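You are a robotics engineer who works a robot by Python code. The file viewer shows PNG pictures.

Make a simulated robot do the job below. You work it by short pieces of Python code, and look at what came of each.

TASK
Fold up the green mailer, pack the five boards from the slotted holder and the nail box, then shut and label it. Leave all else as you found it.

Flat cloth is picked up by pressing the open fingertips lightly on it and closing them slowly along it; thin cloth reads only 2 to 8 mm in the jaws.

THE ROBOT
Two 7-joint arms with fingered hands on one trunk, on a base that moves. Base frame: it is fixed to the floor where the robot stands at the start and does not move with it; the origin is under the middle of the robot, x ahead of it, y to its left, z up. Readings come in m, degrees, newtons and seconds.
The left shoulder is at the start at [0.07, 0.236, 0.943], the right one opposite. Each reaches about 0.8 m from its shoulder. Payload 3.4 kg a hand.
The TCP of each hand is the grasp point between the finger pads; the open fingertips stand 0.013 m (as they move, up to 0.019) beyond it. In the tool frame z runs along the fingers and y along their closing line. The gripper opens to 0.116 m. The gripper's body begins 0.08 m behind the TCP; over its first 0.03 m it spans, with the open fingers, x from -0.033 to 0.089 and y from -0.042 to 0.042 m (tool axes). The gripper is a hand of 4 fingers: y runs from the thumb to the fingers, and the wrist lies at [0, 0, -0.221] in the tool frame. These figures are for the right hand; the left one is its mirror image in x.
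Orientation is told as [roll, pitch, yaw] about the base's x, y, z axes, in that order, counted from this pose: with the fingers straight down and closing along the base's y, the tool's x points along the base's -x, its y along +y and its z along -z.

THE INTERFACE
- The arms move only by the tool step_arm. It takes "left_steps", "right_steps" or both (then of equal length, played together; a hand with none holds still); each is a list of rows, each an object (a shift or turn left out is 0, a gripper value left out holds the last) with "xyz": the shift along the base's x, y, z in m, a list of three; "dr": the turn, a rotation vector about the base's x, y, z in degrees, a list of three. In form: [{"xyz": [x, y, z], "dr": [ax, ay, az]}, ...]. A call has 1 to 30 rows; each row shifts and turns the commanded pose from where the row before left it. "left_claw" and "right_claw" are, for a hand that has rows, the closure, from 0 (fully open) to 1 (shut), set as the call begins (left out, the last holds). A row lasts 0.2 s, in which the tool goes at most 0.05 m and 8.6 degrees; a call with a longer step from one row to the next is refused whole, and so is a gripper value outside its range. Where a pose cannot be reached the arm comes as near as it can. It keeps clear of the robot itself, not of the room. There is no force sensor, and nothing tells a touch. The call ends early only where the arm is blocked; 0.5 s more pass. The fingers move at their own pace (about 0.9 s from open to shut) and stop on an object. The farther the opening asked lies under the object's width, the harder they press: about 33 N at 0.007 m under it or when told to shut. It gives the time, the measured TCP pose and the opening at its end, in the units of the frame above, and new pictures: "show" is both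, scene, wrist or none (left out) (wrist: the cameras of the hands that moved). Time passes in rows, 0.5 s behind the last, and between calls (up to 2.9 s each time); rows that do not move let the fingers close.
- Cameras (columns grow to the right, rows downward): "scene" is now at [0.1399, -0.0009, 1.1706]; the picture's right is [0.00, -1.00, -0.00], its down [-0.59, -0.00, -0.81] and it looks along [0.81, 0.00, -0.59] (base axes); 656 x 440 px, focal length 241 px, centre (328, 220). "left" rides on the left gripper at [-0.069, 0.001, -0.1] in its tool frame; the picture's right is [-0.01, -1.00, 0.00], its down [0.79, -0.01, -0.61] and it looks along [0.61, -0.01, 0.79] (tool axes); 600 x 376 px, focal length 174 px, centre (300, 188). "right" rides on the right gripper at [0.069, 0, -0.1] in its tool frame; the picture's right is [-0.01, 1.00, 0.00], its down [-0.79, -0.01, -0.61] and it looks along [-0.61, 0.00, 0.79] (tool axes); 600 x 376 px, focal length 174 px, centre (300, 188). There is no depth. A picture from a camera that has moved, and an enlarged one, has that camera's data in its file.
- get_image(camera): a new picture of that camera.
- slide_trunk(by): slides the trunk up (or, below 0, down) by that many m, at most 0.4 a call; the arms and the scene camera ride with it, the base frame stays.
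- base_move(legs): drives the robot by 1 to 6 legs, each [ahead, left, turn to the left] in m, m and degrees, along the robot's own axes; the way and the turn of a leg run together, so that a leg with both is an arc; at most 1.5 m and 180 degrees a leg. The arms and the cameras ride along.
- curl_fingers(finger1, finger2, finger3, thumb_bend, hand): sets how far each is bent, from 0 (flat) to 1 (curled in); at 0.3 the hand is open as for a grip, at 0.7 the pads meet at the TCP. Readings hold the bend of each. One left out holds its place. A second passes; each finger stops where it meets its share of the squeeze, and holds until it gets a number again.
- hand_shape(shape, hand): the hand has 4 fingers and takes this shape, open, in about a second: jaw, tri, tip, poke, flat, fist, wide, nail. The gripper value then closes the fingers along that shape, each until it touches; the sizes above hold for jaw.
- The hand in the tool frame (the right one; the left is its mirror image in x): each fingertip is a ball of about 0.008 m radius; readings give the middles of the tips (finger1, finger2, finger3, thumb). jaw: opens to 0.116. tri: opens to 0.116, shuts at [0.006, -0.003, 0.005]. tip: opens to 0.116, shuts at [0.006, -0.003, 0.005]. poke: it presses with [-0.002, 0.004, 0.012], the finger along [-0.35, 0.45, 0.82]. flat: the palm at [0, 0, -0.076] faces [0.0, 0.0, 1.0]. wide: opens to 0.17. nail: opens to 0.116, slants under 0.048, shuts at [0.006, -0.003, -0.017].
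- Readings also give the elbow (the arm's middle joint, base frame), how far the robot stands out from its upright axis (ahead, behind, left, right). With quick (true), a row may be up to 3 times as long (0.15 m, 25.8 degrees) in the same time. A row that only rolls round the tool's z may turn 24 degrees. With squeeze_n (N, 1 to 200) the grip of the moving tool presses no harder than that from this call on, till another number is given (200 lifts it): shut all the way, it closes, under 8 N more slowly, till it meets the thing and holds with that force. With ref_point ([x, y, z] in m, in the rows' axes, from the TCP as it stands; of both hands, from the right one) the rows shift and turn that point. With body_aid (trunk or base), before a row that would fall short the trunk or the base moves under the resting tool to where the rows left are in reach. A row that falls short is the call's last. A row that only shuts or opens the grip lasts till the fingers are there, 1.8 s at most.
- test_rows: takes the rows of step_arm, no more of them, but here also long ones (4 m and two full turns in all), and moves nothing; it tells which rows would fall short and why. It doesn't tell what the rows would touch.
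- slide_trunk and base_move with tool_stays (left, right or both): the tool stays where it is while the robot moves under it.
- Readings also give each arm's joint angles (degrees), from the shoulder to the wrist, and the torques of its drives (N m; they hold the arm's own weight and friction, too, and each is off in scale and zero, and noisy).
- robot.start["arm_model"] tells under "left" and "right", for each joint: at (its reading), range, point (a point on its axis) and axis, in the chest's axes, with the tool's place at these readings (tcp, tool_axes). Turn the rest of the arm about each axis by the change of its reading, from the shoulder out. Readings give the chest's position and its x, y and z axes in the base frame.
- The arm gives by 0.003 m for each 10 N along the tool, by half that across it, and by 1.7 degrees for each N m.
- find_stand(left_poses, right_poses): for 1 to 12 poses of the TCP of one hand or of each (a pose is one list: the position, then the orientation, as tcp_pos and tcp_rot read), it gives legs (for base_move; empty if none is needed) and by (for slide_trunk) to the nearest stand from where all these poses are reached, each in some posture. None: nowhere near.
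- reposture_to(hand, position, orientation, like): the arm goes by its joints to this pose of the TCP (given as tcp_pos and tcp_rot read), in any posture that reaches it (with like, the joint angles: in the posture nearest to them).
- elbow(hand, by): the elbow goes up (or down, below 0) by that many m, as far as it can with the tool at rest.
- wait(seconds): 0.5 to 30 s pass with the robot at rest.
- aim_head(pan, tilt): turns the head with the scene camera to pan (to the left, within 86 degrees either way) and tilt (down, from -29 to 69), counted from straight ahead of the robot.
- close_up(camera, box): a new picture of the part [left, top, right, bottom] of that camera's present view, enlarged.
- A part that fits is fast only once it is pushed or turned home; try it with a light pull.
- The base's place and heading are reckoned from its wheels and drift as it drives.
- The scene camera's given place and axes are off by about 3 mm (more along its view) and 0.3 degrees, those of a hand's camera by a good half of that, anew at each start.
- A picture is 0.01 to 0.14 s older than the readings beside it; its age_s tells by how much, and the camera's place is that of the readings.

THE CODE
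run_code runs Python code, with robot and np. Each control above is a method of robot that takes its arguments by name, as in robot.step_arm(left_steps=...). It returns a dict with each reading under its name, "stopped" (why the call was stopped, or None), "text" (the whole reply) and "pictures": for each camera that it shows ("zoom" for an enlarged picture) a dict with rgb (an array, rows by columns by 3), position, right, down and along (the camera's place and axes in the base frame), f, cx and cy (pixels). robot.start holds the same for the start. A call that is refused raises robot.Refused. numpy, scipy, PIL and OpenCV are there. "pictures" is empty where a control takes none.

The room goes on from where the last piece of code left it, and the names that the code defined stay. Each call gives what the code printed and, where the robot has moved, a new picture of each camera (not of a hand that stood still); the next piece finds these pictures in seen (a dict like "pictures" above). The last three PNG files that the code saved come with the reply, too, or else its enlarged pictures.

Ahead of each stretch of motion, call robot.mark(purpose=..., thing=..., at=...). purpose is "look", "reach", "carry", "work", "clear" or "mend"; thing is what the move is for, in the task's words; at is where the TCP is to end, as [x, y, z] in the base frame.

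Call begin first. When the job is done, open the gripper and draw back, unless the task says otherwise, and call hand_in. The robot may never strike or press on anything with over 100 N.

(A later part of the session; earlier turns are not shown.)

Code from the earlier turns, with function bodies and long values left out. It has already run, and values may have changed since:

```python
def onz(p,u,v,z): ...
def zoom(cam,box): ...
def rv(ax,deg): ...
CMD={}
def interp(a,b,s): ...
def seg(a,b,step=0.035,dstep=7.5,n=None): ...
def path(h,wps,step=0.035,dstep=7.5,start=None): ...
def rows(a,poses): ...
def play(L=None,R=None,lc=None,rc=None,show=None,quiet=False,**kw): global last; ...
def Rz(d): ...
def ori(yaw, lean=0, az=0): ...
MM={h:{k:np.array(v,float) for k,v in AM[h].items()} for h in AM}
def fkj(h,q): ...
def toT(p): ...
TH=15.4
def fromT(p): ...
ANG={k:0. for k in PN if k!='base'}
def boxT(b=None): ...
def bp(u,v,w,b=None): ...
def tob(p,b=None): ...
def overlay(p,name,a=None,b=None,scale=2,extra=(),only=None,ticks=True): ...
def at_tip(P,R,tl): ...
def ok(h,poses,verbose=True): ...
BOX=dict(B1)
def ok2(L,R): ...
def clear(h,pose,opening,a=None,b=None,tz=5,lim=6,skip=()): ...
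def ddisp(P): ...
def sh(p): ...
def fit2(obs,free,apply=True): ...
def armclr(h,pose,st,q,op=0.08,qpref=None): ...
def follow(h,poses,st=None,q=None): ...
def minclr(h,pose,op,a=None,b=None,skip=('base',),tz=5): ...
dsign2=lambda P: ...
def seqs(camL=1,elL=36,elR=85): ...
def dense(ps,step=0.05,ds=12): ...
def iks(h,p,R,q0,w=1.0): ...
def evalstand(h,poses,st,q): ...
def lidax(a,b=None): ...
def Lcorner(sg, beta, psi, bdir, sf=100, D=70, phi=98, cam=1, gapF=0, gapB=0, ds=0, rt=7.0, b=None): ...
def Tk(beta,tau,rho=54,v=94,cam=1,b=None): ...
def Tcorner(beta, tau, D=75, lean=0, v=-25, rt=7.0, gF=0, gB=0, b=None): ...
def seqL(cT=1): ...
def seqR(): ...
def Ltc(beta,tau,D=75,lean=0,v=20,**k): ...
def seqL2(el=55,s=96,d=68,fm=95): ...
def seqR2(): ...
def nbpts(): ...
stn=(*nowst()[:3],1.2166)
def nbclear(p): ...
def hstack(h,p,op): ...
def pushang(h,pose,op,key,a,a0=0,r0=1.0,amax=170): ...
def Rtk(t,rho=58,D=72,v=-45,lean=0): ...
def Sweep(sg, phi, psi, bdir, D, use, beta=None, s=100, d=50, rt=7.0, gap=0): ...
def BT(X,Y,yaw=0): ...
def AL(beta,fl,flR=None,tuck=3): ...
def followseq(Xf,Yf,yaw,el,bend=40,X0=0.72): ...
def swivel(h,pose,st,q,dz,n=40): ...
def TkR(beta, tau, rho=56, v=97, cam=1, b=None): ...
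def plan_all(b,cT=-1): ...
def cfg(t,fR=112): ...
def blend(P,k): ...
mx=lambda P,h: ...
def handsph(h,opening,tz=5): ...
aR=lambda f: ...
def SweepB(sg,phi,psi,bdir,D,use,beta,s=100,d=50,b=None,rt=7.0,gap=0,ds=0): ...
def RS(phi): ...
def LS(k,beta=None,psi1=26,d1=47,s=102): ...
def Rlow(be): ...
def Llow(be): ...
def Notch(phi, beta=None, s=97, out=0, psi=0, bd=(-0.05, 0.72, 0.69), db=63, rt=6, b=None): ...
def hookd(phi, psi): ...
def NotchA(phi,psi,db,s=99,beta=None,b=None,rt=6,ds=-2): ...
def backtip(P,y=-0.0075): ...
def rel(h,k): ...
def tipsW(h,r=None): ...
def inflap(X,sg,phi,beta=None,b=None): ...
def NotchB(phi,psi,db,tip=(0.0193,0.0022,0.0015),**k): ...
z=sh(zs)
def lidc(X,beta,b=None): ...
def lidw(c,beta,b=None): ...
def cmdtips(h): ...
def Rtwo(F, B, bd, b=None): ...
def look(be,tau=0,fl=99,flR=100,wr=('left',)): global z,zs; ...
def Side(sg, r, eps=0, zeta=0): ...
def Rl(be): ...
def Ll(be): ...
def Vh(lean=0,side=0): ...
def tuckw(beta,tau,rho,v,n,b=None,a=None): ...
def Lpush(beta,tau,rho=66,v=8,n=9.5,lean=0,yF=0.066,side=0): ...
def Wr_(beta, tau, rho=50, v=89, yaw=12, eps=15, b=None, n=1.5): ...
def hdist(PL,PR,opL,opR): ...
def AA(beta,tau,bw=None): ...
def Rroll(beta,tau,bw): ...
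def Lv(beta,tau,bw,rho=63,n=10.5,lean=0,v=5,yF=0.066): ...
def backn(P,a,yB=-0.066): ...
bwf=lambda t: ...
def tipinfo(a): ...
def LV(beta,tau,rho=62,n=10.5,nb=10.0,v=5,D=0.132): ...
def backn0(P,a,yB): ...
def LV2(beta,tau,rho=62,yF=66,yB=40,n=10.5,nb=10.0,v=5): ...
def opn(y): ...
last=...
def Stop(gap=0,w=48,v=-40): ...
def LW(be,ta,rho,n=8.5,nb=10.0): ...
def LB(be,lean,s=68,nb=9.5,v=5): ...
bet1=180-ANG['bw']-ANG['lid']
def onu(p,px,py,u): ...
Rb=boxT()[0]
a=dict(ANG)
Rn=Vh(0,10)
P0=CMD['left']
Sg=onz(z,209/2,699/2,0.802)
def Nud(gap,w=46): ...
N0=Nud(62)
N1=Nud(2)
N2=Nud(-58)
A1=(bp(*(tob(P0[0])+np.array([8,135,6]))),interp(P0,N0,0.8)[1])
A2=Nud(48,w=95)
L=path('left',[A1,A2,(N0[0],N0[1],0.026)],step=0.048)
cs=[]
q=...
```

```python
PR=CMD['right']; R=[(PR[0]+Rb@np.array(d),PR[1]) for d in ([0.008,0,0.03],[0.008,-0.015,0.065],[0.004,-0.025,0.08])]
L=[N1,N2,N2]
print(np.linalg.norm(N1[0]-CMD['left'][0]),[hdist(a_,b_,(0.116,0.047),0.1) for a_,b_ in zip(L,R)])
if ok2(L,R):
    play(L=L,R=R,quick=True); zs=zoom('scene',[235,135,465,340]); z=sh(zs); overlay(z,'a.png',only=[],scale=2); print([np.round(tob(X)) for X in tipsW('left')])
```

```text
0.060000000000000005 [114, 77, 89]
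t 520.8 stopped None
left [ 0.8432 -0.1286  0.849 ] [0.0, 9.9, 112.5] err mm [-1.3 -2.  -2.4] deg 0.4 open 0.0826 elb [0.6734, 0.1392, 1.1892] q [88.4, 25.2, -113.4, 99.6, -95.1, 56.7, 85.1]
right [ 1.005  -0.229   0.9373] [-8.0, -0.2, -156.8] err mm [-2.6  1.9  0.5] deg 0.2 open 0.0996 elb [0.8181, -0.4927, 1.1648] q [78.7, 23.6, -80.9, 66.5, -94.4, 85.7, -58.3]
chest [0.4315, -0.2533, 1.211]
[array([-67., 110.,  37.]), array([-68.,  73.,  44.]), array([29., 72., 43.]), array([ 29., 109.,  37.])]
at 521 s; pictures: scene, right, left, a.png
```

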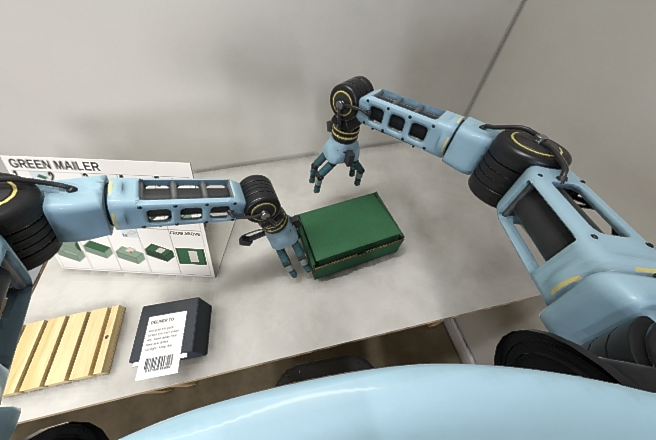

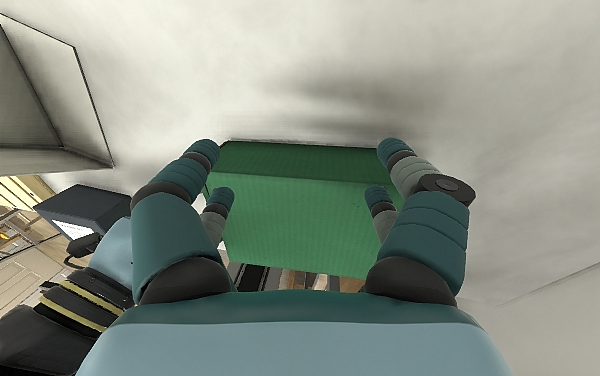

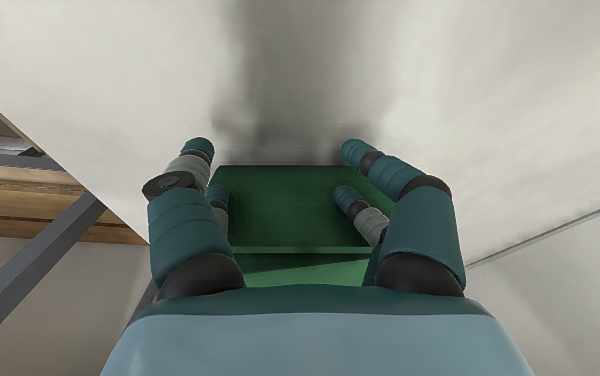

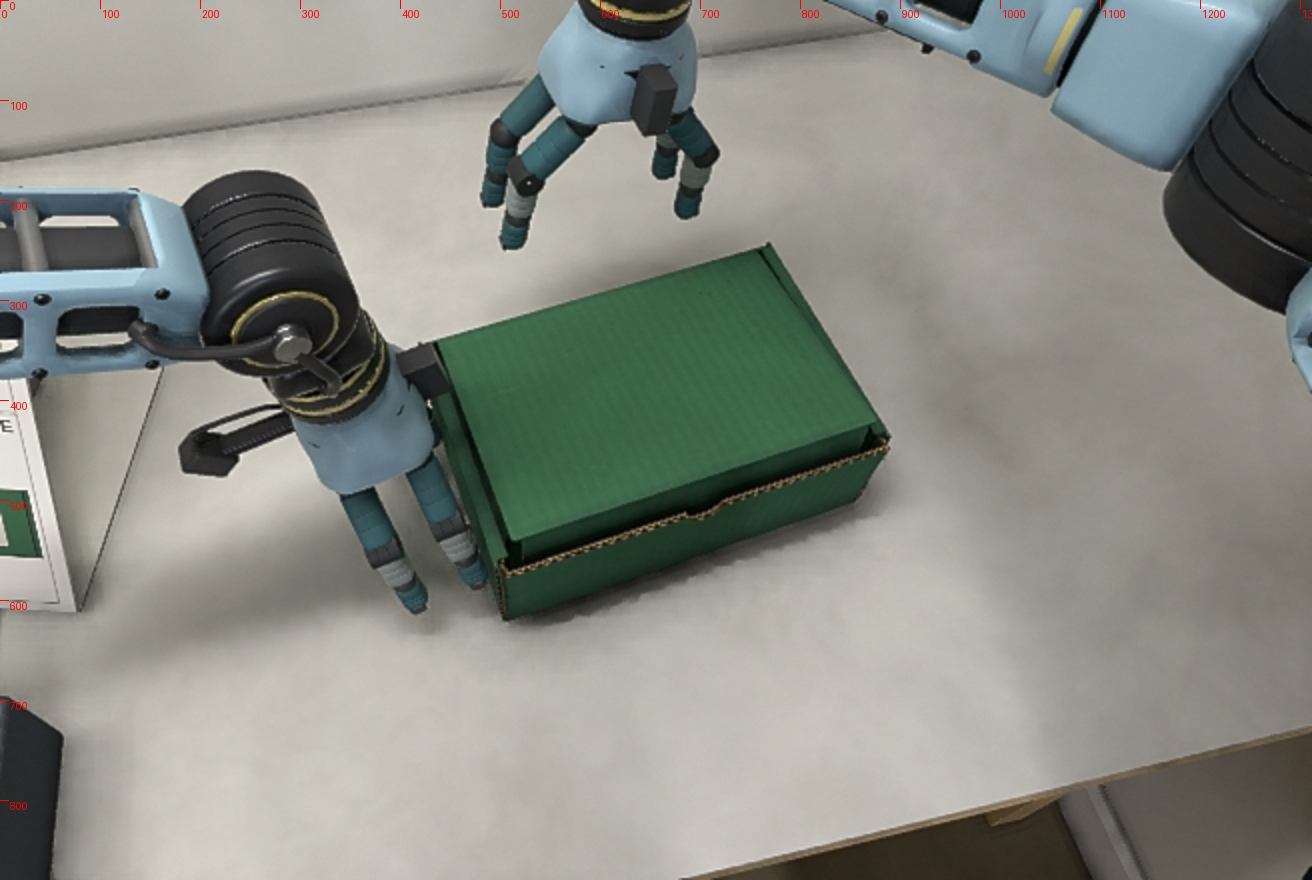

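```python
obs=[(z,'fw',-161.5,119.5,506,576,-3),(z,'fw',-80,119.5,508,619,-3),(z,'lid',162,110,440,340,-3),(z,'fw',-161.5,-119.5,888,448,-3),(z,'fw',-80,-119.5,857,500,-3),(z,'tuck',315,106,522,540,-3),(z,'tuck',315,-106,867,427,-3),(z,'owR',-80,-206,889,436,-3),(z,'owR',80,-206,769,242,-3),(z,'lid',162,-110,756,249,-3)]
fit2(obs,['x','y','yaw','lid','bw'])
bet1=180-ANG['bw']-ANG['lid']; print(bet1,tob(lidax(ANG)[1]),toT([BOX['x'],BOX['y'],0]),BOX['yaw']-TH,[np.round(tob(X)) for X in tipsW('left')])
overlay(z,'a.png',only=['lid','tuck','fw','owL','owR'],scale=2)
Rb=boxT()[0]; Rv=Rb@ori(180)
def Press(u,v,w,R=None): return at_tip(bp(u,v,w),Rv if R is None else R,(-0.019,0,0.005))
Q1=Press(30,10,128); Q2=Press(-50,-8,122); 
R=path('right',[Q1,Q2],step=0.04)+[Press(-54,-8,w) for w in (112,105,99,94,90)]
for P,f_ in zip(R,follow('right',R)): print(np.round(tob(P[0])),f_[0],f_[1][0],minclr('right',P,0.05,ANG),hdist(CMD['left'],P,(0.116,0.047),0.1))
print(ok('right',R))
```

```text
{'x': 0.9019, 'y': -0.266, 'yaw': 22.7, 'lid': 80.1, 'bw': 93.5} res [1.5 2.1 1.8 1.5 3.1 0.8 2.2 3.7 2.6 0.5]
6.4002576141565015 [75.   0.  81.8] [ 0.7989 -0.4959  0.    ] 7.3116693080153805 [array([-67., 168.,  37.]), array([-67., 130.,  44.]), array([ 30., 129.,  43.]), array([ 30., 166.,  37.])]
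[ 80.   1. 133.] [ 79.  28. -83.  78. -97.  87. -50.] 0.654 (31.0, 'lid:f2tip') 70
[ 49.  10. 133.] [ 79.  30. -85.  88. -99.  89. -42.] 0.65 (29.9, 'lid:f2tip') 48
[ 22.   4. 131.] [  78.   34.  -85.   96. -100.   89.  -39.] 0.638 (24.9, 'lid:f2tip') 47
[ -4.  -2. 129.] [  77.   39.  -85.  103. -100.   89.  -36.] 0.626 (19.9, 'lid:f2tip') 55
[-31.  -8. 127.] [  77.   43.  -86.  110. -101.   89.  -33.] 0.612 (15.0, 'lid:f2tip') 61
[-35.  -8. 117.] [  76.   44.  -86.  111. -102.   88.  -33.] 0.61 (4.6, 'lid:f2tip') 61
[-35.  -8. 110.] [  75.   44.  -87.  111. -103.   87.  -33.] 0.61 (-2.4, 'lid:f2tip') 62
[-35.  -8. 104.] [  74.   44.  -87.  110. -103.   86.  -33.] 0.61 (-8.0, 'lid:f2tip') 62
[-35.  -8.  99.] [  74.   44.  -88.  110. -104.   86.  -33.] 0.609 (-8.0, 'lid:f1tip') 63
[-35.  -8.  95.] [  74.   43.  -88.  110. -104.   85.  -33.] 0.609 (-8.4, 'lid:f2mid') 64
True
at 521 s; pictures: scene, a.png
```

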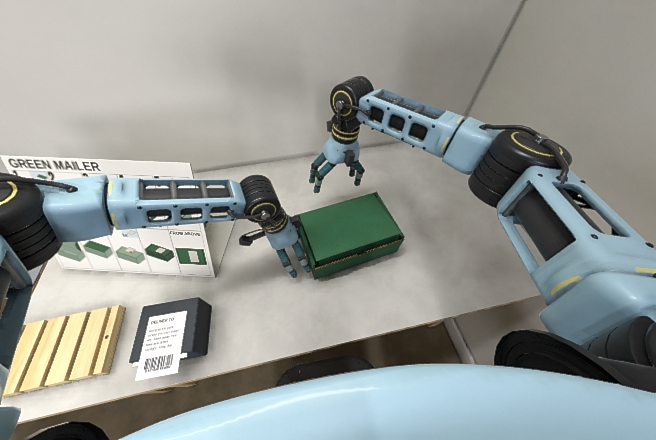

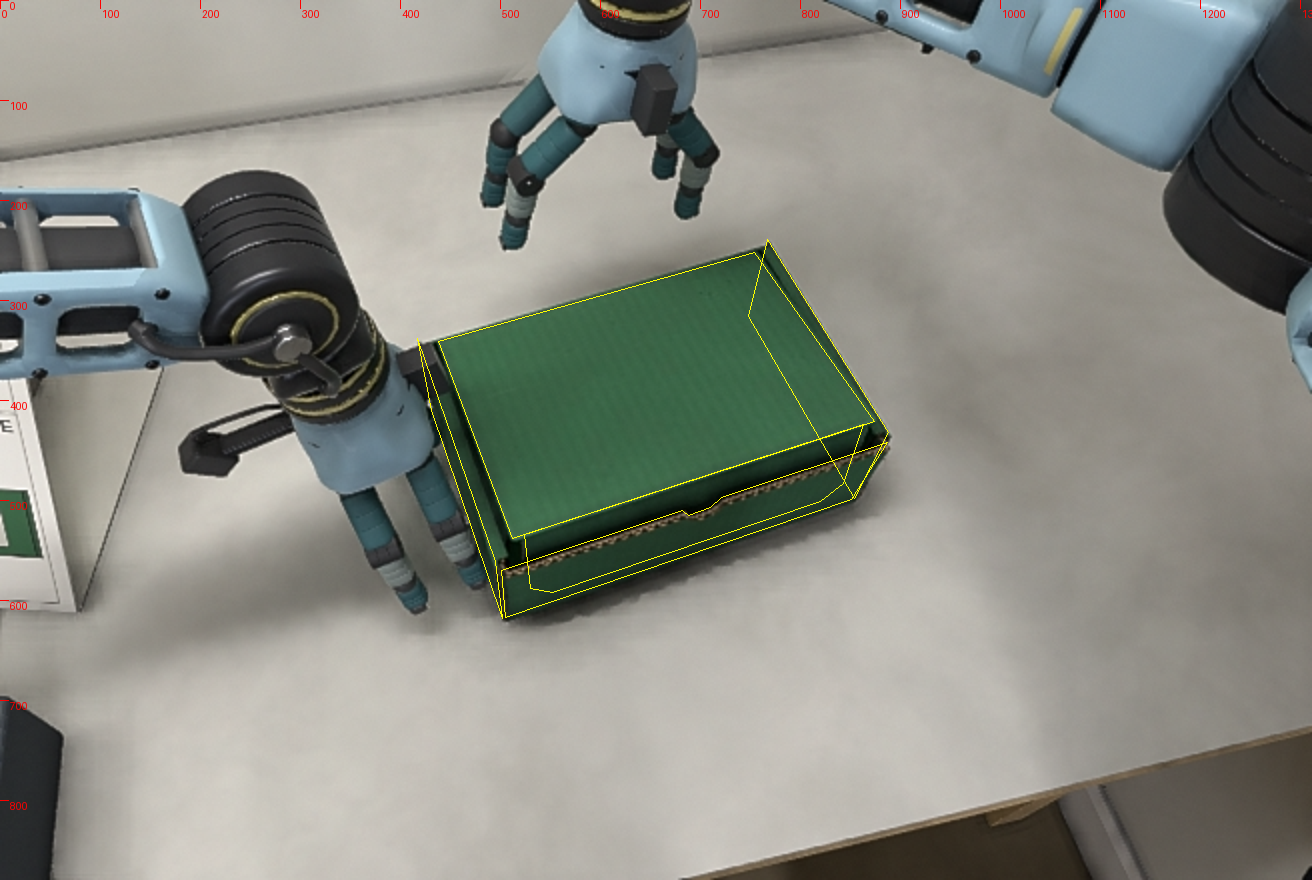

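```python
R=path('right',[Q1,Q2],step=0.04)+[Press(-54,-8,w) for w in (112,105,99.5)]
if ok('right',R):
    robot.mark(purpose='work',thing='mailer lid',at=list(map(float,R[-1][0])))
    play(R=R,rc=1-0.036/0.116); print([np.round(tob(X),1) for X in tipsW('right')],last['right_joint torques'])
    zs=zoom('scene',[275,175,425,305]); z=sh(zs); overlay(z,'a.png',only=['lid','fw'],scale=2)
```

```text
t 523.0 stopped None
left [ 0.8418 -0.1282  0.8502] [0.0, 9.9, 112.5] err mm [-2.7 -1.6 -1.2] deg 0.4 open 0.0826 elb [0.6712, 0.1381, 1.192] q [88.2, 25.2, -113.5, 99.4, -95.2, 56.5, 85.0]
right [ 0.8712 -0.2874  0.907 ] [-0.1, -0.3, -157.4] err mm [-1.5 -0.6 -1.3] deg 0.3 open 0.0359 elb [0.7953, -0.5806, 1.1578] q [75.2, 42.8, -88.2, 110.3, -102.9, 86.2, -31.9]
chest [0.4302, -0.2538, 1.213]
[array([-18.1, -33.2,  98.3]), array([-55.5, -33.8,  99.4]), array([-55.4,  17.1,  98. ]), array([-17.6,  18. ,  98.6])] [9.83, -0.12, 5.52, 0.82, 0.01, -0.14, -0.05]
at 523 s; pictures: scene, right, a.png
```

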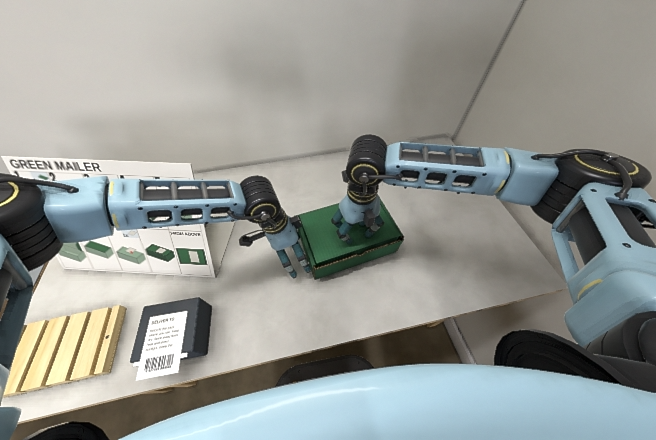

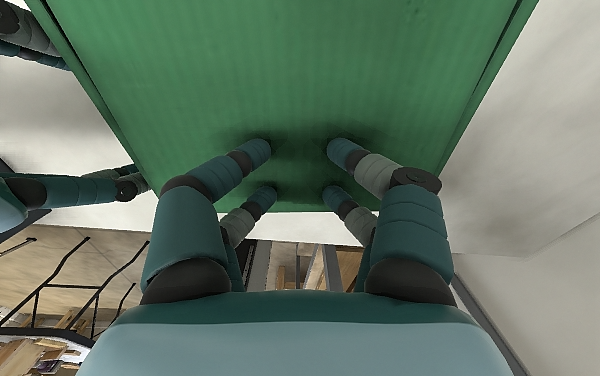

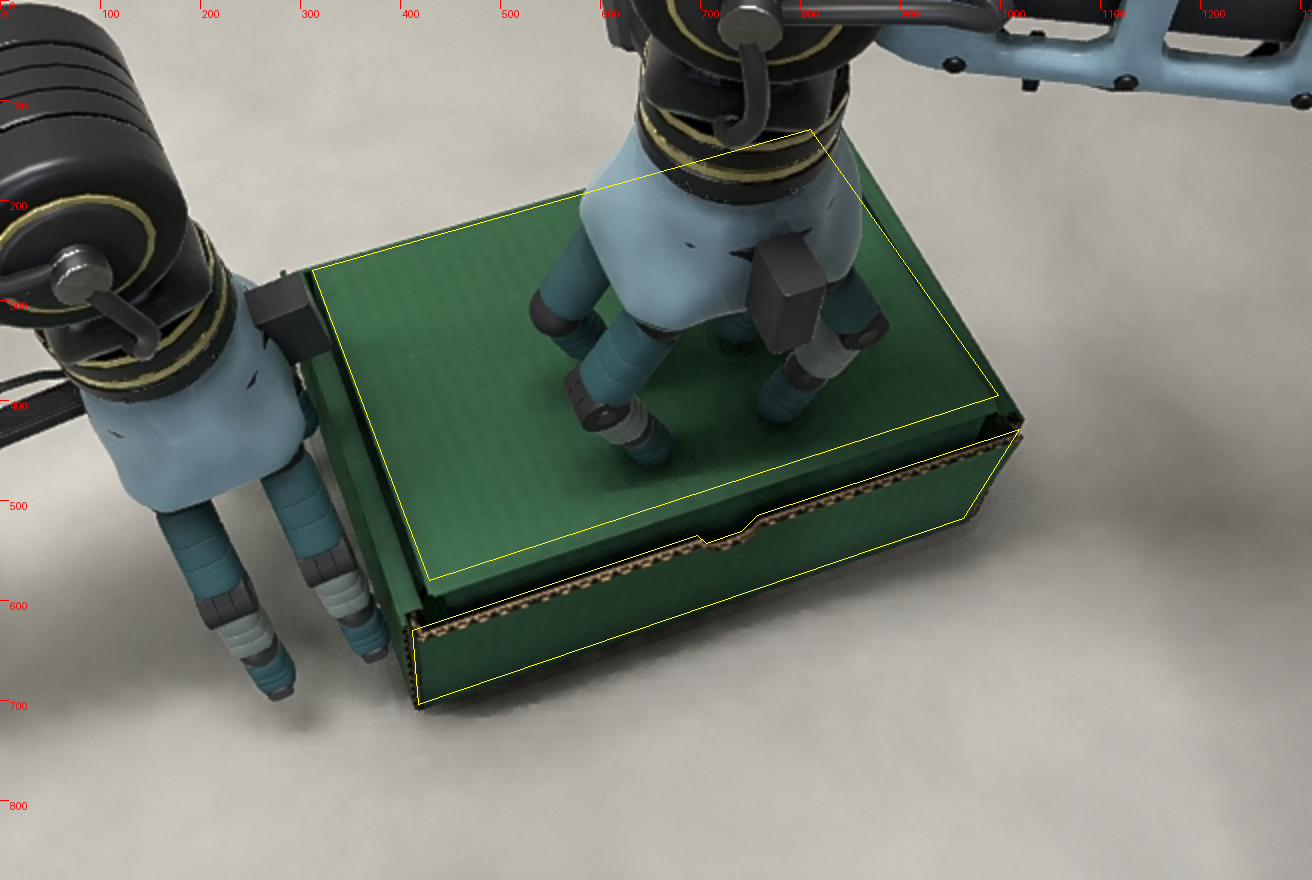

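```python
R=[Press(-54,-8,w) for w in (95,91.5,88.5)]
play(R=R); print([np.round(tob(X),1) for X in tipsW('right')],last['right_joint torques'])
zs=zoom('scene',[275,175,425,305]); z=sh(zs); overlay(z,'a.png',only=[],scale=2)
pl=robot.get_image(camera='left')['pictures']['left']; zl=zoom('left',[190,190,420,300]); overlay(zl,'b.png',only=[],scale=2)
```

```text
t 524.1 stopped None
left [ 0.8416 -0.1283  0.8503] [0.0, 9.9, 112.5] err mm [-2.9 -1.7 -1.1] deg 0.4 open 0.0826 elb [0.6712, 0.1381, 1.192] q [88.2, 25.2, -113.5, 99.4, -95.2, 56.5, 84.9]
right [ 0.8716 -0.2879  0.8966] [0.2, -0.1, -157.3] err mm [-1.1 -1.1 -0.7] deg 0.2 open 0.0361 elb [0.7952, -0.5812, 1.1548] q [74.3, 42.3, -88.9, 109.5, -104.3, 85.1, -31.9]
chest [0.4298, -0.254, 1.213]
[array([-17.9, -33.9,  88.1]), array([-55.1, -35. ,  88.4]), array([-55.7,  18. ,  87.5]), array([-17.5,  17.3,  88.2])] [9.48, 0.41, 5.28, 0.97, -0.14, -0.36, -0.01]
at 524 s; pictures: scene, right, a.png, b.png
```

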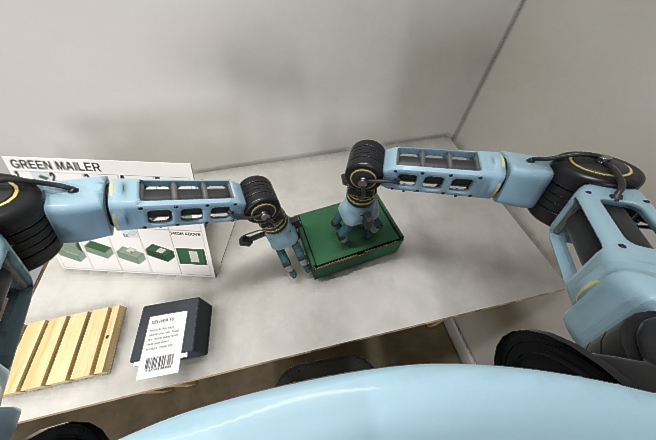

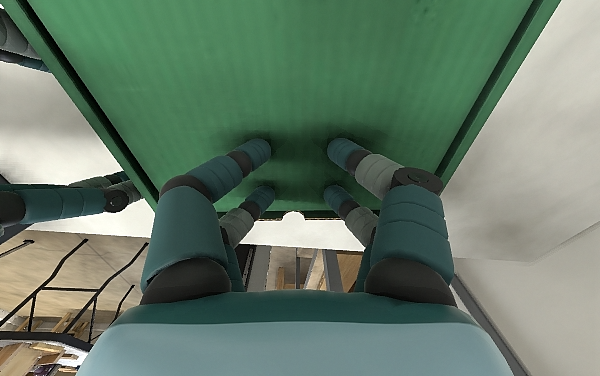

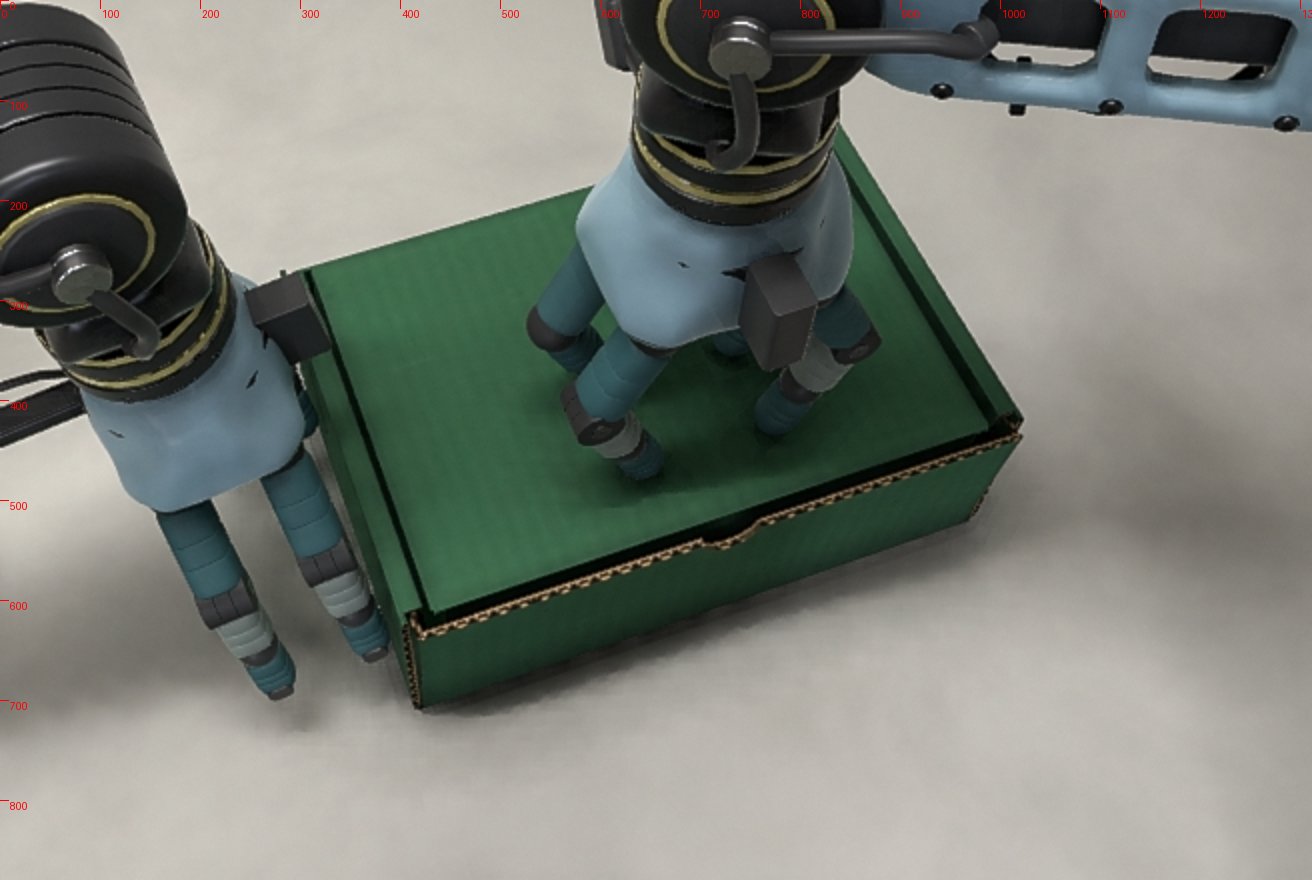

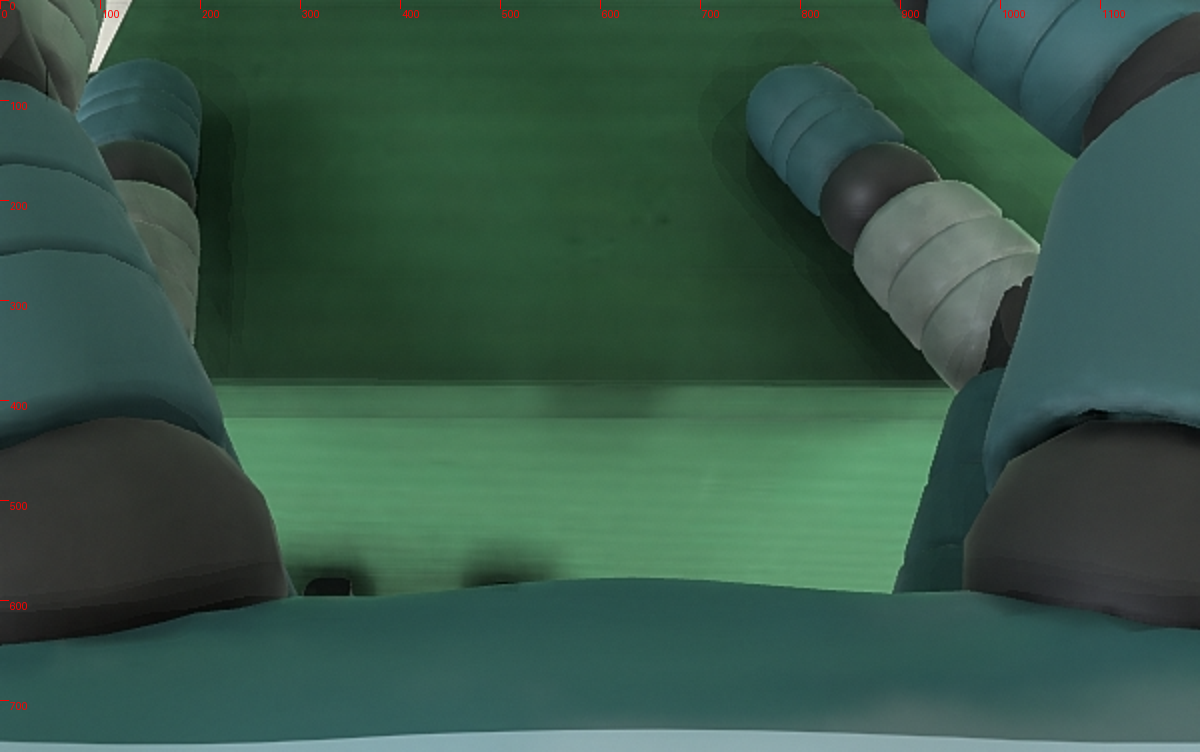

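```python
ANG['lid']=180-ANG['bw']+0.8; ANG['tuck']=90
LAB=(fromT([0.553,-0.0623,0.876]),Rz(TH-2.2))
def labgrip(psi,p,up,depth=10.5,lat=0):
    # hand pose in the label frame (origin: middle of the near edge; x along the label)
    ps,pp=np.radians(psi),np.radians(p); z_=np.array([np.cos(ps)*np.cos(pp),np.sin(ps)*np.cos(pp),-np.sin(pp)])
    y=np.array([0,0,1.])*up; y=y-z_*(y@z_); y/=np.linalg.norm(y); R_=np.c_[np.cross(y,z_),y,z_]
    deep=abs(np.sin(ps))*0.019 if abs(psi)>14 else 0
    return at_tip(np.array([depth/1000-deep,lat/1000,0]),R_,(0,0,0.005))
def comp(A,B): return (A[0]+A[1]@B[0],A[1]@B[1])
def labplace(theta,uc=-2,vc=-19,h=0.5):
    Rb_=boxT()[0]; Rl_=Rb_@rv([0,1,0],theta); far=bp(uc+57,vc,85+h); return (far-Rl_@np.array([0.114,0,0]),Rl_)
print(MM['left']['range'].tolist())
rng=np.random.default_rng(0); q0=np.array(last['left_joint angles'])
def chain(h,poses,q,st=None):
    out=[]
    for P in poses:
        q,e,c,d,E,Wr=armclr(h,P,st or stn,q,0.02); out.append((q.copy(),e,d,E))
    return out
for up in (1,-1):
  for psi in (0,-12,-30,-45,-60):
    for p in (5,):
        g=labgrip(psi,p,up); G=comp(LAB,g); Pl=comp(labplace(20),labgrip(psi,0,up))
        o1=chain('left',seg(CMD['left'],G,n=16),q0); o2=chain('left',seg(G,Pl,n=14),o1[-1][0])
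        print(up,psi,'pick',np.round(o1[-1][0]).astype(int),round(max(o[1] for o in o1),3),round(o1[-1][2],2),np.round(o1[-1][3],2),'place',np.round(o2[-1][0]).astype(int),round(max(o[1] for o in o2),3),round(min(o[2] for o in o2),2),np.round(toT(Pl[0]-Pl[1][:,2]*0.221),2))
```

```text
[[-66.0, 170.0], [-23.0, 147.0], [-147.0, 147.0], [2.0, 144.0], [-164.0, 164.0], [-115.0, 115.0], [-172.0, 172.0]]
1 0 pick [ -65   16    5  124 -159  -50  171] 0.174 0.34 [ 0.21 -0.03  1.08] place [  9 -22 -70  75 -68 -86  78] 0.157 0.3 [ 0.55 -0.55  1.  ]
1 -12 pick [  18   79 -126  117 -102  -96  140] 0.0 0.35 [0.44 0.14 1.14] place [ 27  -9 -86  89 -43 -90  86] 0.0 0.29 [ 0.55 -0.5   1.  ]
1 -30 pick [  37   87 -141  112   62   86  -28] 0.0 0.37 [0.44 0.15 1.18] place [ 40   5 -96 104 147  79 -86] 0.0 0.28 [ 0.55 -0.43  0.99]
1 -45 pick [  46   92 -142  106   45   78  -15] 0.0 0.39 [0.43 0.15 1.19] place [  49   15 -102  109  148   64  -76] 0.0 0.28 [ 0.58 -0.38  0.98]
1 -60 pick [  46   94 -133  101   28   76   -1] 0.0 0.41 [0.43 0.15 1.2 ] place [  51   23 -102  110  139   42  -67] 0.0 0.3 [ 0.61 -0.34  0.97]
-1 0 pick [  39  -22 -146  143 -163  114  171] 0.527 0.34 [ 0.56 -0.24  1.01] place [  68  -22 -118   76 -163  109  122] 0.479 0.3 [ 0.55 -0.55  1.  ]
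-1 -12 pick [  51  -22 -146  143 -163  114  171] 0.458 0.35 [ 0.6  -0.25  1.04] place [  77  -22 -123   89 -163  101  130] 0.414 0.29 [ 0.55 -0.5   1.  ]
-1 -30 pick [ -65  139  -26  143 -163  114  171] 0.86 0.37 [0.62 0.06 1.28] place [ -65  146   48  137 -163  114  171] 0.499 0.28 [ 0.55 -0.43  0.99]
-1 -45 pick [ -65  134  -30  143 -163  114  171] 0.573 0.39 [0.61 0.08 1.27] place [ -65  146   42  141 -163  114  171] 0.573 0.28 [ 0.58 -0.38  0.98]
-1 -60 pick [  60   95 -146  101 -154  -76    0] 0.131 0.41 [0.42 0.15 1.2 ] place [  58   22 -109  109  -41  -46  -61] 0.0 0.3 [ 0.61 -0.34  0.97]
at 524 s; pictures: none, as the robot has not moved
```

```python
Rb=boxT()[0]; P0=CMD['left']
def trial(ps,h='left',n=None):
    if len(ps)>30:
        idx=np.unique(np.round(np.linspace(0,len(ps)-1,30)).astype(int)); ps=[ps[i] for i in idx]
    t=robot.test_rows(**{h+'_steps':rows(CMD[h],ps)}); return t['text'].split('\n')[0][:330]
A0=(P0[0]+Rb@np.array([-0.02,0.03,0.05]),P0[1])
for up in (-1,1):
  for psi in (-12,-30,-45):
    G=comp(LAB,labgrip(psi,5,up)); Pre=(G[0]-LAB[1][:,0]*0.045+np.array([0,0,0.004]),G[1])
    Mid=(fromT([0.60,-0.21,0.97]),interp(P0,G,0.55)[1])
    ps=path('left',[A0,Mid,Pre,G],step=0.08,dstep=14)
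    Pl=comp(labplace(20),labgrip(psi,0,up)); Up=(G[0]+np.array([0,0,0.1]),G[1])
    ps2=ps+path('left',[Up,(Pl[0]+np.array([0,0,0.03]),Pl[1]),Pl],step=0.08,dstep=14,start=G)
    print(up,psi,len(ps),len(ps2),trial(ps),'||',trial(ps2))
```

```text
-1 -12 9 19 left hand would fall short: row 3, 4, 5, 6, 7, 8, 9 (row 3: joint 4 at its end (1 is at the shoulder); short by 0.019 m and 4.0 degrees; another posture of the arm reaches the last pose; with body_aid the robot looks for a place from which the rows are in reach) || left hand would fall short: row 3, 4, 5, 6, 7, 8, 9, 10, 11, 12, 13, 14, 15, 16, 17 (row 3: joint 4 at its end (1 is at the shoulder); short by 0.019 m and 4.0 degrees; another posture of the arm reaches the last pose; with body_aid the robot looks for a place from which the rows are in reach)
-1 -30 9 19 left hand would fall short: row 3, 4, 5, 6, 7, 8, 9 (row 3: joint 4 at its end (1 is at the shoulder); short by 0.021 m and 5.0 degrees; another posture of the arm reaches the last pose; with body_aid the robot looks for a place from which the rows are in reach) || left hand would fall short: row 3, 4, 5, 6, 7, 8, 9, 10, 11, 12, 13, 14, 15, 16, 17 (row 3: joint 4 at its end (1 is at the shoulder); short by 0.021 m and 5.0 degrees; another posture of the arm reaches the last pose; with body_aid the robot looks for a place from which the rows are in reach)
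-1 -45 10 20 left hand would fall short: row 3, 4, 5, 6, 7, 8, 9, 10 (row 3: joint 4 at its end (1 is at the shoulder); short by 0.021 m and 5.0 degrees; another posture of the arm reaches the last pose; with body_aid the robot looks for a place from which the rows are in reach) || left hand would fall short: row 3, 4, 5, 6, 7, 8, 9, 10, 11, 12, 13, 14, 15, 16, 17, 18, 19, 20 (row 3: joint 4 at its end (1 is at the shoulder); short by 0.021 m and 5.0 degrees; another posture of the arm reaches the last pose; with body_aid the robot looks for a place from which the rows are in reach)
1 -12 15 25 left hand would fall short: row 5, 6, 7, 8, 9, 10, 11, 12, 13, 14 (row 5: joint 4 at its end (1 is at the shoulder); short by 0.01 m and 4.0 degrees; another posture of the arm reaches the last pose; with body_aid the robot looks for a place from which the rows are in reach) || left hand would fall short: row 5, 6, 7, 8, 9, 10, 11, 12, 13, 14, 18, 19, 20, 21, 22, 23, 24 (row 5: joint 4 at its end (1 is at the shoulder); short by 0.01 m and 4.0 degrees; another posture of the arm reaches the last pose; with body_aid the robot looks for a place from which the rows are in reach)
1 -30 13 23 left hand would fall short: row 5, 6, 7, 8, 9, 10 (row 5: joint 4 at its end (1 is at the shoulder); short by 0.01 m and 3.0 degrees; another posture of the arm reaches the last pose; with body_aid the robot looks for a place from which the rows are in reach) || left hand would fall short: row 5, 6, 7, 8, 9, 10, 17, 18, 19, 20, 21, 22, 23 (row 5: joint 4 at its end (1 is at the shoulder); short by 0.01 m and 3.0 degrees; another posture of the arm reaches the last pose; with body_aid the robot looks for a place from which the rows are in reach)
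1 -45 13 23 left hand would fall short: row 6, 7, 8 (row 6: joint 4 at its end (1 is at the shoulder); short by 0.018 m and 6.0 degrees; another posture of the arm reaches the last pose; with body_aid the robot looks for a place from which the rows are in reach) || left hand would fall short: row 6, 7, 8, 17, 18, 19, 20, 21, 22 (row 6: joint 4 at its end (1 is at the shoulder); short by 0.018 m and 6.0 degrees; another posture of the arm reaches the last pose; with body_aid the robot looks for a place from which the rows are in reach)
at 524 s; pictures: scene
```

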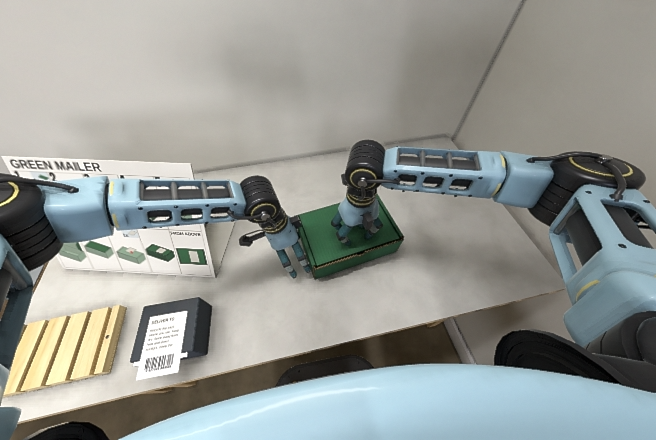

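```python
print(toT(armclr('left',CMD['left'],stn,np.array(last['left_joint angles']))[5]*0+np.r_[fromT([stn[0],stn[1],0])[:2],stn[3]]+Rz(TH+stn[2])@fkj('left',np.array(last['left_joint angles']))[2][1]))
def Hh(psi,p,up): return Rz(TH)@labgrip(psi,p,up)[1]
def carry(G,g0,Pl):
    Up=(G[0]+np.array([0,0,0.022])-LAB[1][:,0]*0.01,LAB[1]@g0[1]); M=(fromT([0.66,-0.30,0.915]),interp(Up,Pl,0.4)[1]); Ab=(Pl[0]+np.array([0,0,0.02])+boxT()[0]@np.array([-0.01,0.02,0]),Pl[1])
    return [Up,M,Ab,Pl]
for up in (-1,1):
  for psi in (-12,-30,-45):
    G=comp(LAB,labgrip(psi,5,up)); Pre=(G[0]-LAB[1][:,0]*0.04+np.array([0,0,0.003]),G[1])
    M1=(fromT([0.72,-0.29,0.885]),Hh(-45,28,up)); M2=(fromT([0.545,-0.20,0.885]),Hh((psi-45)/2,12,up))
    ps=path('left',[M1,M2,Pre,G],step=0.07,dstep=14)
    Pl=comp(labplace(20),labgrip(psi,0,up))
    ps2=ps+path('left',carry(G,labgrip(psi,0,up),Pl),step=0.08,dstep=14,start=G)
    print(up,psi,len(ps),len(ps2),trial(ps2)[:250])
```

```text
[ 0.4264 -0.121   1.2166]
-1 -12 13 22 left hand would fall short: row 4, 5, 6, 7, 8, 9, 10, 11, 12, 13, 14, 15, 16, 17, 19 (row 4: joint 5 at its end (1 is at the shoulder); short by 0.003 m and 3.0 degrees; another posture of the arm reaches the last pose; with body_aid the robot looks 
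-1 -30 13 22 left hand would fall short: row 4, 5, 6, 7 (row 4: joint 5 at its end (1 is at the shoulder); short by 0.003 m and 3.0 degrees; another posture of the arm reaches the last pose; with body_aid the robot looks for a place from which the rows are in rea
-1 -45 13 22 left hand would fall short: row 4, 5, 6 (row 4: joint 5 at its end (1 is at the shoulder); short by 0.003 m and 3.0 degrees; another posture of the arm reaches the last pose; with body_aid the robot looks for a place from which the rows are in reach)
1 -12 17 26 left hand would fall short: row 25 (row 25: the arm would meet the robot's body; short by 0.043 m and 2.0 degrees; another posture of the arm reaches the last pose; with body_aid the robot looks for a place from which the rows are in reach)
1 -30 17 26 every row is in reach
1 -45 17 26 every row is in reach
at 524 s; pictures: scene
```

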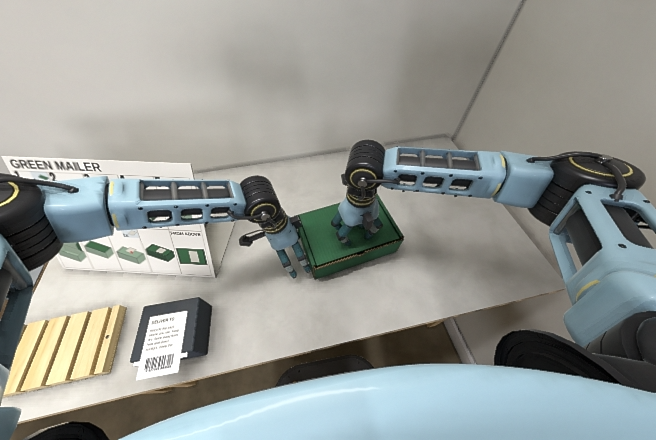

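```python
for psi in (-18,-30,-36):
  for p in (0,12):
    for th in (16,20,24,28,32):
        Pl=comp(labplace(th,uc=-3),labgrip(psi,p,1,depth=11 if psi<-20 else 14,lat=-15)); m=minclr('left',Pl,0.0,ANG)
        print(psi,p,th,m,end=' | ')
    print()
def envclr(h,P,op):
    S,N=handsph(h,op); W=P[0]+S[:,:3]@P[1].T; Q=np.array([toT(w) for w in W])
    def bx(lo,hi): 
        d=np.linalg.norm(np.maximum(np.maximum(np.array(lo)-Q,Q-np.array(hi)),0),axis=1)-S[:,3]; return (round(float(d.min()*1000)),N[d.argmin()])
    return dict(disp=bx([0.583,-0.126,0.8],[0.698,-0.003,0.875]),bar=bx([0.574,-0.115,0.868],[0.587,-0.014,0.875]),table=bx([0.543,-1.03,0.76],[1.18,0.32,0.8005]),holder=bx([0.593,0.079,0.8],[0.735,0.3,0.826]),label=bx([0.551,-0.104,0.8755],[0.668,-0.024,0.8765]))
PSI=-34
g=labgrip(PSI,5,1,depth=11.5,lat=-14); G=comp(LAB,g); print([np.round(LAB[1].T@(G[0]+G[1]@np.array([x_,0,0.005])-LAB[0])*1000,1) for x_ in (0.019,-0.019)])
Pre=(G[0]-LAB[1][:,0]*0.035+np.array([0,0,0.002]),G[1]); P0=CMD['left']
A0=(P0[0]+Rb@np.array([-0.015,0.028,0.012]),interp(P0,(P0[0],Hh(-45,28,1)),0.05)[1])
M1=(fromT([0.66,-0.285,0.895]),Hh(-45,28,1)); M2=(fromT([0.535,-0.19,0.885]),Hh(-40,12,1))
L=path('left',[A0,M1,M2,Pre],step=0.04,dstep=8.3); print(len(L),mx(L,'left'))
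q=np.array(last['left_joint angles'])
for i,P in enumerate(L):
    op=(0.116,0.047) if i<2 else 0.06 if i<4 else 0.03
    q,e,c,d,E,Wr=armclr('left',P,stn,q,op); ec=envclr('left',P,op); k_=min(ec,key=lambda k:ec[k][0])
    print(i,np.round(toT(P[0]),3),np.round(q),c[0],round(d,3),minclr('left',P,op,ANG)[0],k_,ec[k_],'wrist',np.round(Wr,2))
print(envclr('left',G,0.03),envclr('left',G,0.0)); print(trial(L+[G]))
```

```text
-18 0 16 (-0.6, 'lid:f3mid') | -18 0 20 (7.5, 'lid:f3mid') | -18 0 24 (16.2, 'lid:f3prox') | -18 0 28 (24.9, 'lid:f3prox') | -18 0 32 (33.9, 'lid:f3prox') | 
-18 12 16 (8.2, 'lid:f3mid') | -18 12 20 (17.4, 'lid:f3mid') | -18 12 24 (26.6, 'lid:f3mid') | -18 12 28 (35.0, 'lid:f3tip') | -18 12 32 (41.4, 'lid:f3tip') | 
-30 0 16 (-0.6, 'lid:f3mid') | -30 0 20 (7.1, 'fw:f3prox') | -30 0 24 (15.7, 'lid:f3prox') | -30 0 28 (24.5, 'lid:f3prox') | -30 0 32 (33.6, 'lid:f3prox') | 
-30 12 16 (7.5, 'fw:f3prox') | -30 12 20 (16.9, 'fw:f3prox') | -30 12 24 (26.4, 'lid:f3mid') | -30 12 28 (35.5, 'lid:f3mid') | -30 12 32 (42.9, 'lid:f3tip') | 
-36 0 16 (-3.2, 'fw:f3prox') | -36 0 20 (5.1, 'fw:f3prox') | -36 0 24 (14.0, 'lid:f3prox') | -36 0 28 (22.9, 'lid:f3prox') | -36 0 32 (32.0, 'lid:f3prox') | 
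-36 12 16 (5.4, 'fw:f3prox') | -36 12 20 (15.2, 'fw:f3prox') | -36 12 24 (25.0, 'lid:f3prox') | -36 12 28 (34.0, 'lid:f3prox') | -36 12 32 (42.9, 'lid:f3tip') | 
[array([11.5,  1.8,  0. ]), array([ -9.7, -29.8,   0. ])]
23 8.273603814960744
0 [ 0.762 -0.32   0.863] [  89.   33. -114.  107.  -96.   54.   90.] 0.092 0.39 20.4 table (45, 'thtip') wrist [ 0.76 -0.27  1.08]
1 [ 0.755 -0.318  0.866] [  88.   37. -113.  110.  -96.   51.   95.] 0.099 0.38 16.6 table (44, 'thtip') wrist [ 0.75 -0.25  1.08]
2 [ 0.748 -0.316  0.868] [  87.   41. -113.  113.  -97.   47.  101.] 0.097 0.368 22.3 table (42, 'thtip') wrist [ 0.75 -0.23  1.07]
3 [ 0.742 -0.313  0.87 ] [  85.   45. -113.  116.  -98.   43.  107.] 0.093 0.357 22.9 table (41, 'thtip') wrist [ 0.74 -0.22  1.07]
4 [ 0.735 -0.311  0.872] [  84.   50. -113.  119. -101.   39.  113.] 0.098 0.345 31.7 table (45, 'thtip') wrist [ 0.72 -0.2   1.06]
5 [ 0.728 -0.309  0.874] [  82.   53. -113.  122. -104.   35.  121.] 0.1 0.333 34.9 table (45, 'thtip') wrist [ 0.71 -0.19  1.06]
6 [ 0.721 -0.306  0.876] [  79.   57. -112.  124. -109.   31.  129.] 0.103 0.321 38.8 table (46, 'thtip') wrist [ 0.7  -0.17  1.05]
7 [ 0.714 -0.304  0.878] [  76.   61. -111.  127. -116.   28.  139.] 0.102 0.309 43.4 table (46, 'thtip') wrist [ 0.68 -0.16  1.05]
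8 [ 0.708 -0.302  0.88 ] [  71.   65. -109.  130. -125.   25.  151.] 0.103 0.297 48.8 table (47, 'thtip') wrist [ 0.66 -0.15  1.04]
9 [ 0.701 -0.299  0.882] [  64.   68. -105.  133. -137.   22.  165.] 0.107 0.286 54.8 table (49, 'thtip') wrist [ 0.64 -0.15  1.03]
10 [ 0.694 -0.297  0.884] [  40.   71.  -84.  135. -144.   23.  171.] 0.113 0.276 61.2 table (50, 'thtip') wrist [ 0.62 -0.14  1.02]
11 [ 0.687 -0.294  0.887] [   7.   69.  -54.  137. -148.   25.  171.] 0.121 0.267 64.8 table (53, 'thtip') wrist [ 0.6  -0.14  1.02]
12 [ 0.68  -0.292  0.889] [ -16.   63.  -35.  139. -151.   27.  171.] 0.131 0.258 68.3 table (55, 'thtip') wrist [ 0.58 -0.14  1.01]
13 [ 0.674 -0.29   0.891] [ -30.   55.  -24.  141. -155.   27.  171.] 0.141 0.251 72.4 table (58, 'thtip') wrist [ 0.56 -0.14  1.01]
14 [ 0.667 -0.287  0.893] [ -40.   46.  -19.  142. -158.   26.  171.] 0.152 0.244 77.1 table (60, 'thprox') wrist [ 0.54 -0.14  1.  ]
15 [ 0.66  -0.285  0.895] [ -47.   38.  -16.  143. -160.   25.  171.] 0.161 0.239 82.3 table (62, 'f3prox') wrist [ 0.52 -0.15  1.  ]
16 [ 0.629 -0.261  0.893] [ -61.   42.  -10.  143. -161.    8.  170.] 0.168 0.241 119.4 disp (46, 'body') wrist [ 0.48 -0.12  0.98]
17 [ 0.598 -0.238  0.89 ] [ -65.   46.   -5.  141. -156.   -8.  164.] 0.181 0.253 157.7 label (40, 'body') wrist [ 0.44 -0.1   0.97]
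18 [ 0.566 -0.214  0.888] [ -65.   46.    5.  143. -163.  -29.  166.] 0.2 0.273 196.6 label (40, 'body') wrist [ 0.41 -0.07  0.95]
19 [ 0.535 -0.19   0.885] [ -65.   40.   12.  138. -163.  -61.  171.] 0.223 0.3 236.0 table (47, 'f3mid') wrist [ 0.37 -0.05  0.93]
20 [ 0.528 -0.151  0.883] [ -65.   38.   15.  133. -163.  -66.  171.] 0.227 0.323 270.2 label (29, 'f3mid') wrist [ 0.36 -0.01  0.92]
21 [ 0.521 -0.111  0.881] [ -65.   37.   17.  127. -163.  -70.  171.] 0.237 0.348 305.8 label (17, 'f3tip') wrist [0.35 0.02 0.91]
22 [ 0.514 -0.072  0.878] [ -65.   37.   18.  120. -163.  -73.  171.] 0.252 0.377 342.5 label (23, 'f3tip') wrist [0.34 0.06 0.9 ]
{'disp': (12, 'f3tip'), 'bar': (11, 'f3tip'), 'table': (27, 'f3prox'), 'holder': (119, 'f3prox'), 'label': (14, 'f3tip')} {'disp': (11, 'f3tip'), 'bar': (2, 'f3tip'), 'table': (33, 'f3prox'), 'holder': (120, 'f3prox'), 'label': (-1, 'f3tip')}
every row is in reach
at 524 s; pictures: scene
```

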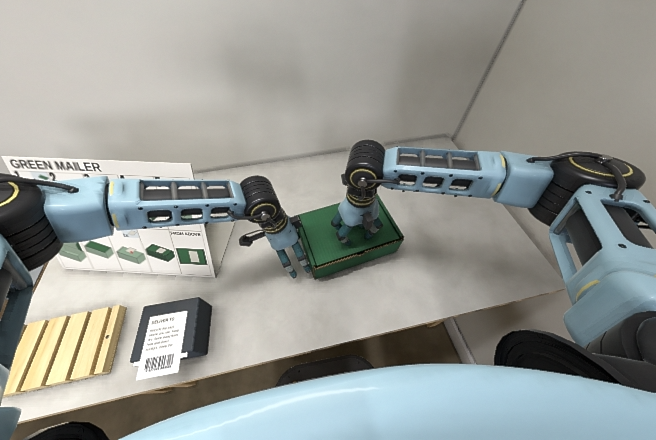

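```python
import inspect
from PIL import Image
ps={}
for c in ['scene','left','right']:
    r=robot.get_image(camera=c)
    p=r['pictures'][c]; ps[c]=p
    im=Image.fromarray(p['rgb']); im=im.resize((im.width*2,im.height*2),Image.LANCZOS); im.save(f'now_{c}.png')
print(r['text'])
```

```text
taken
at 524 s; pictures: now_scene.png, now_left.png, now_right.png
```

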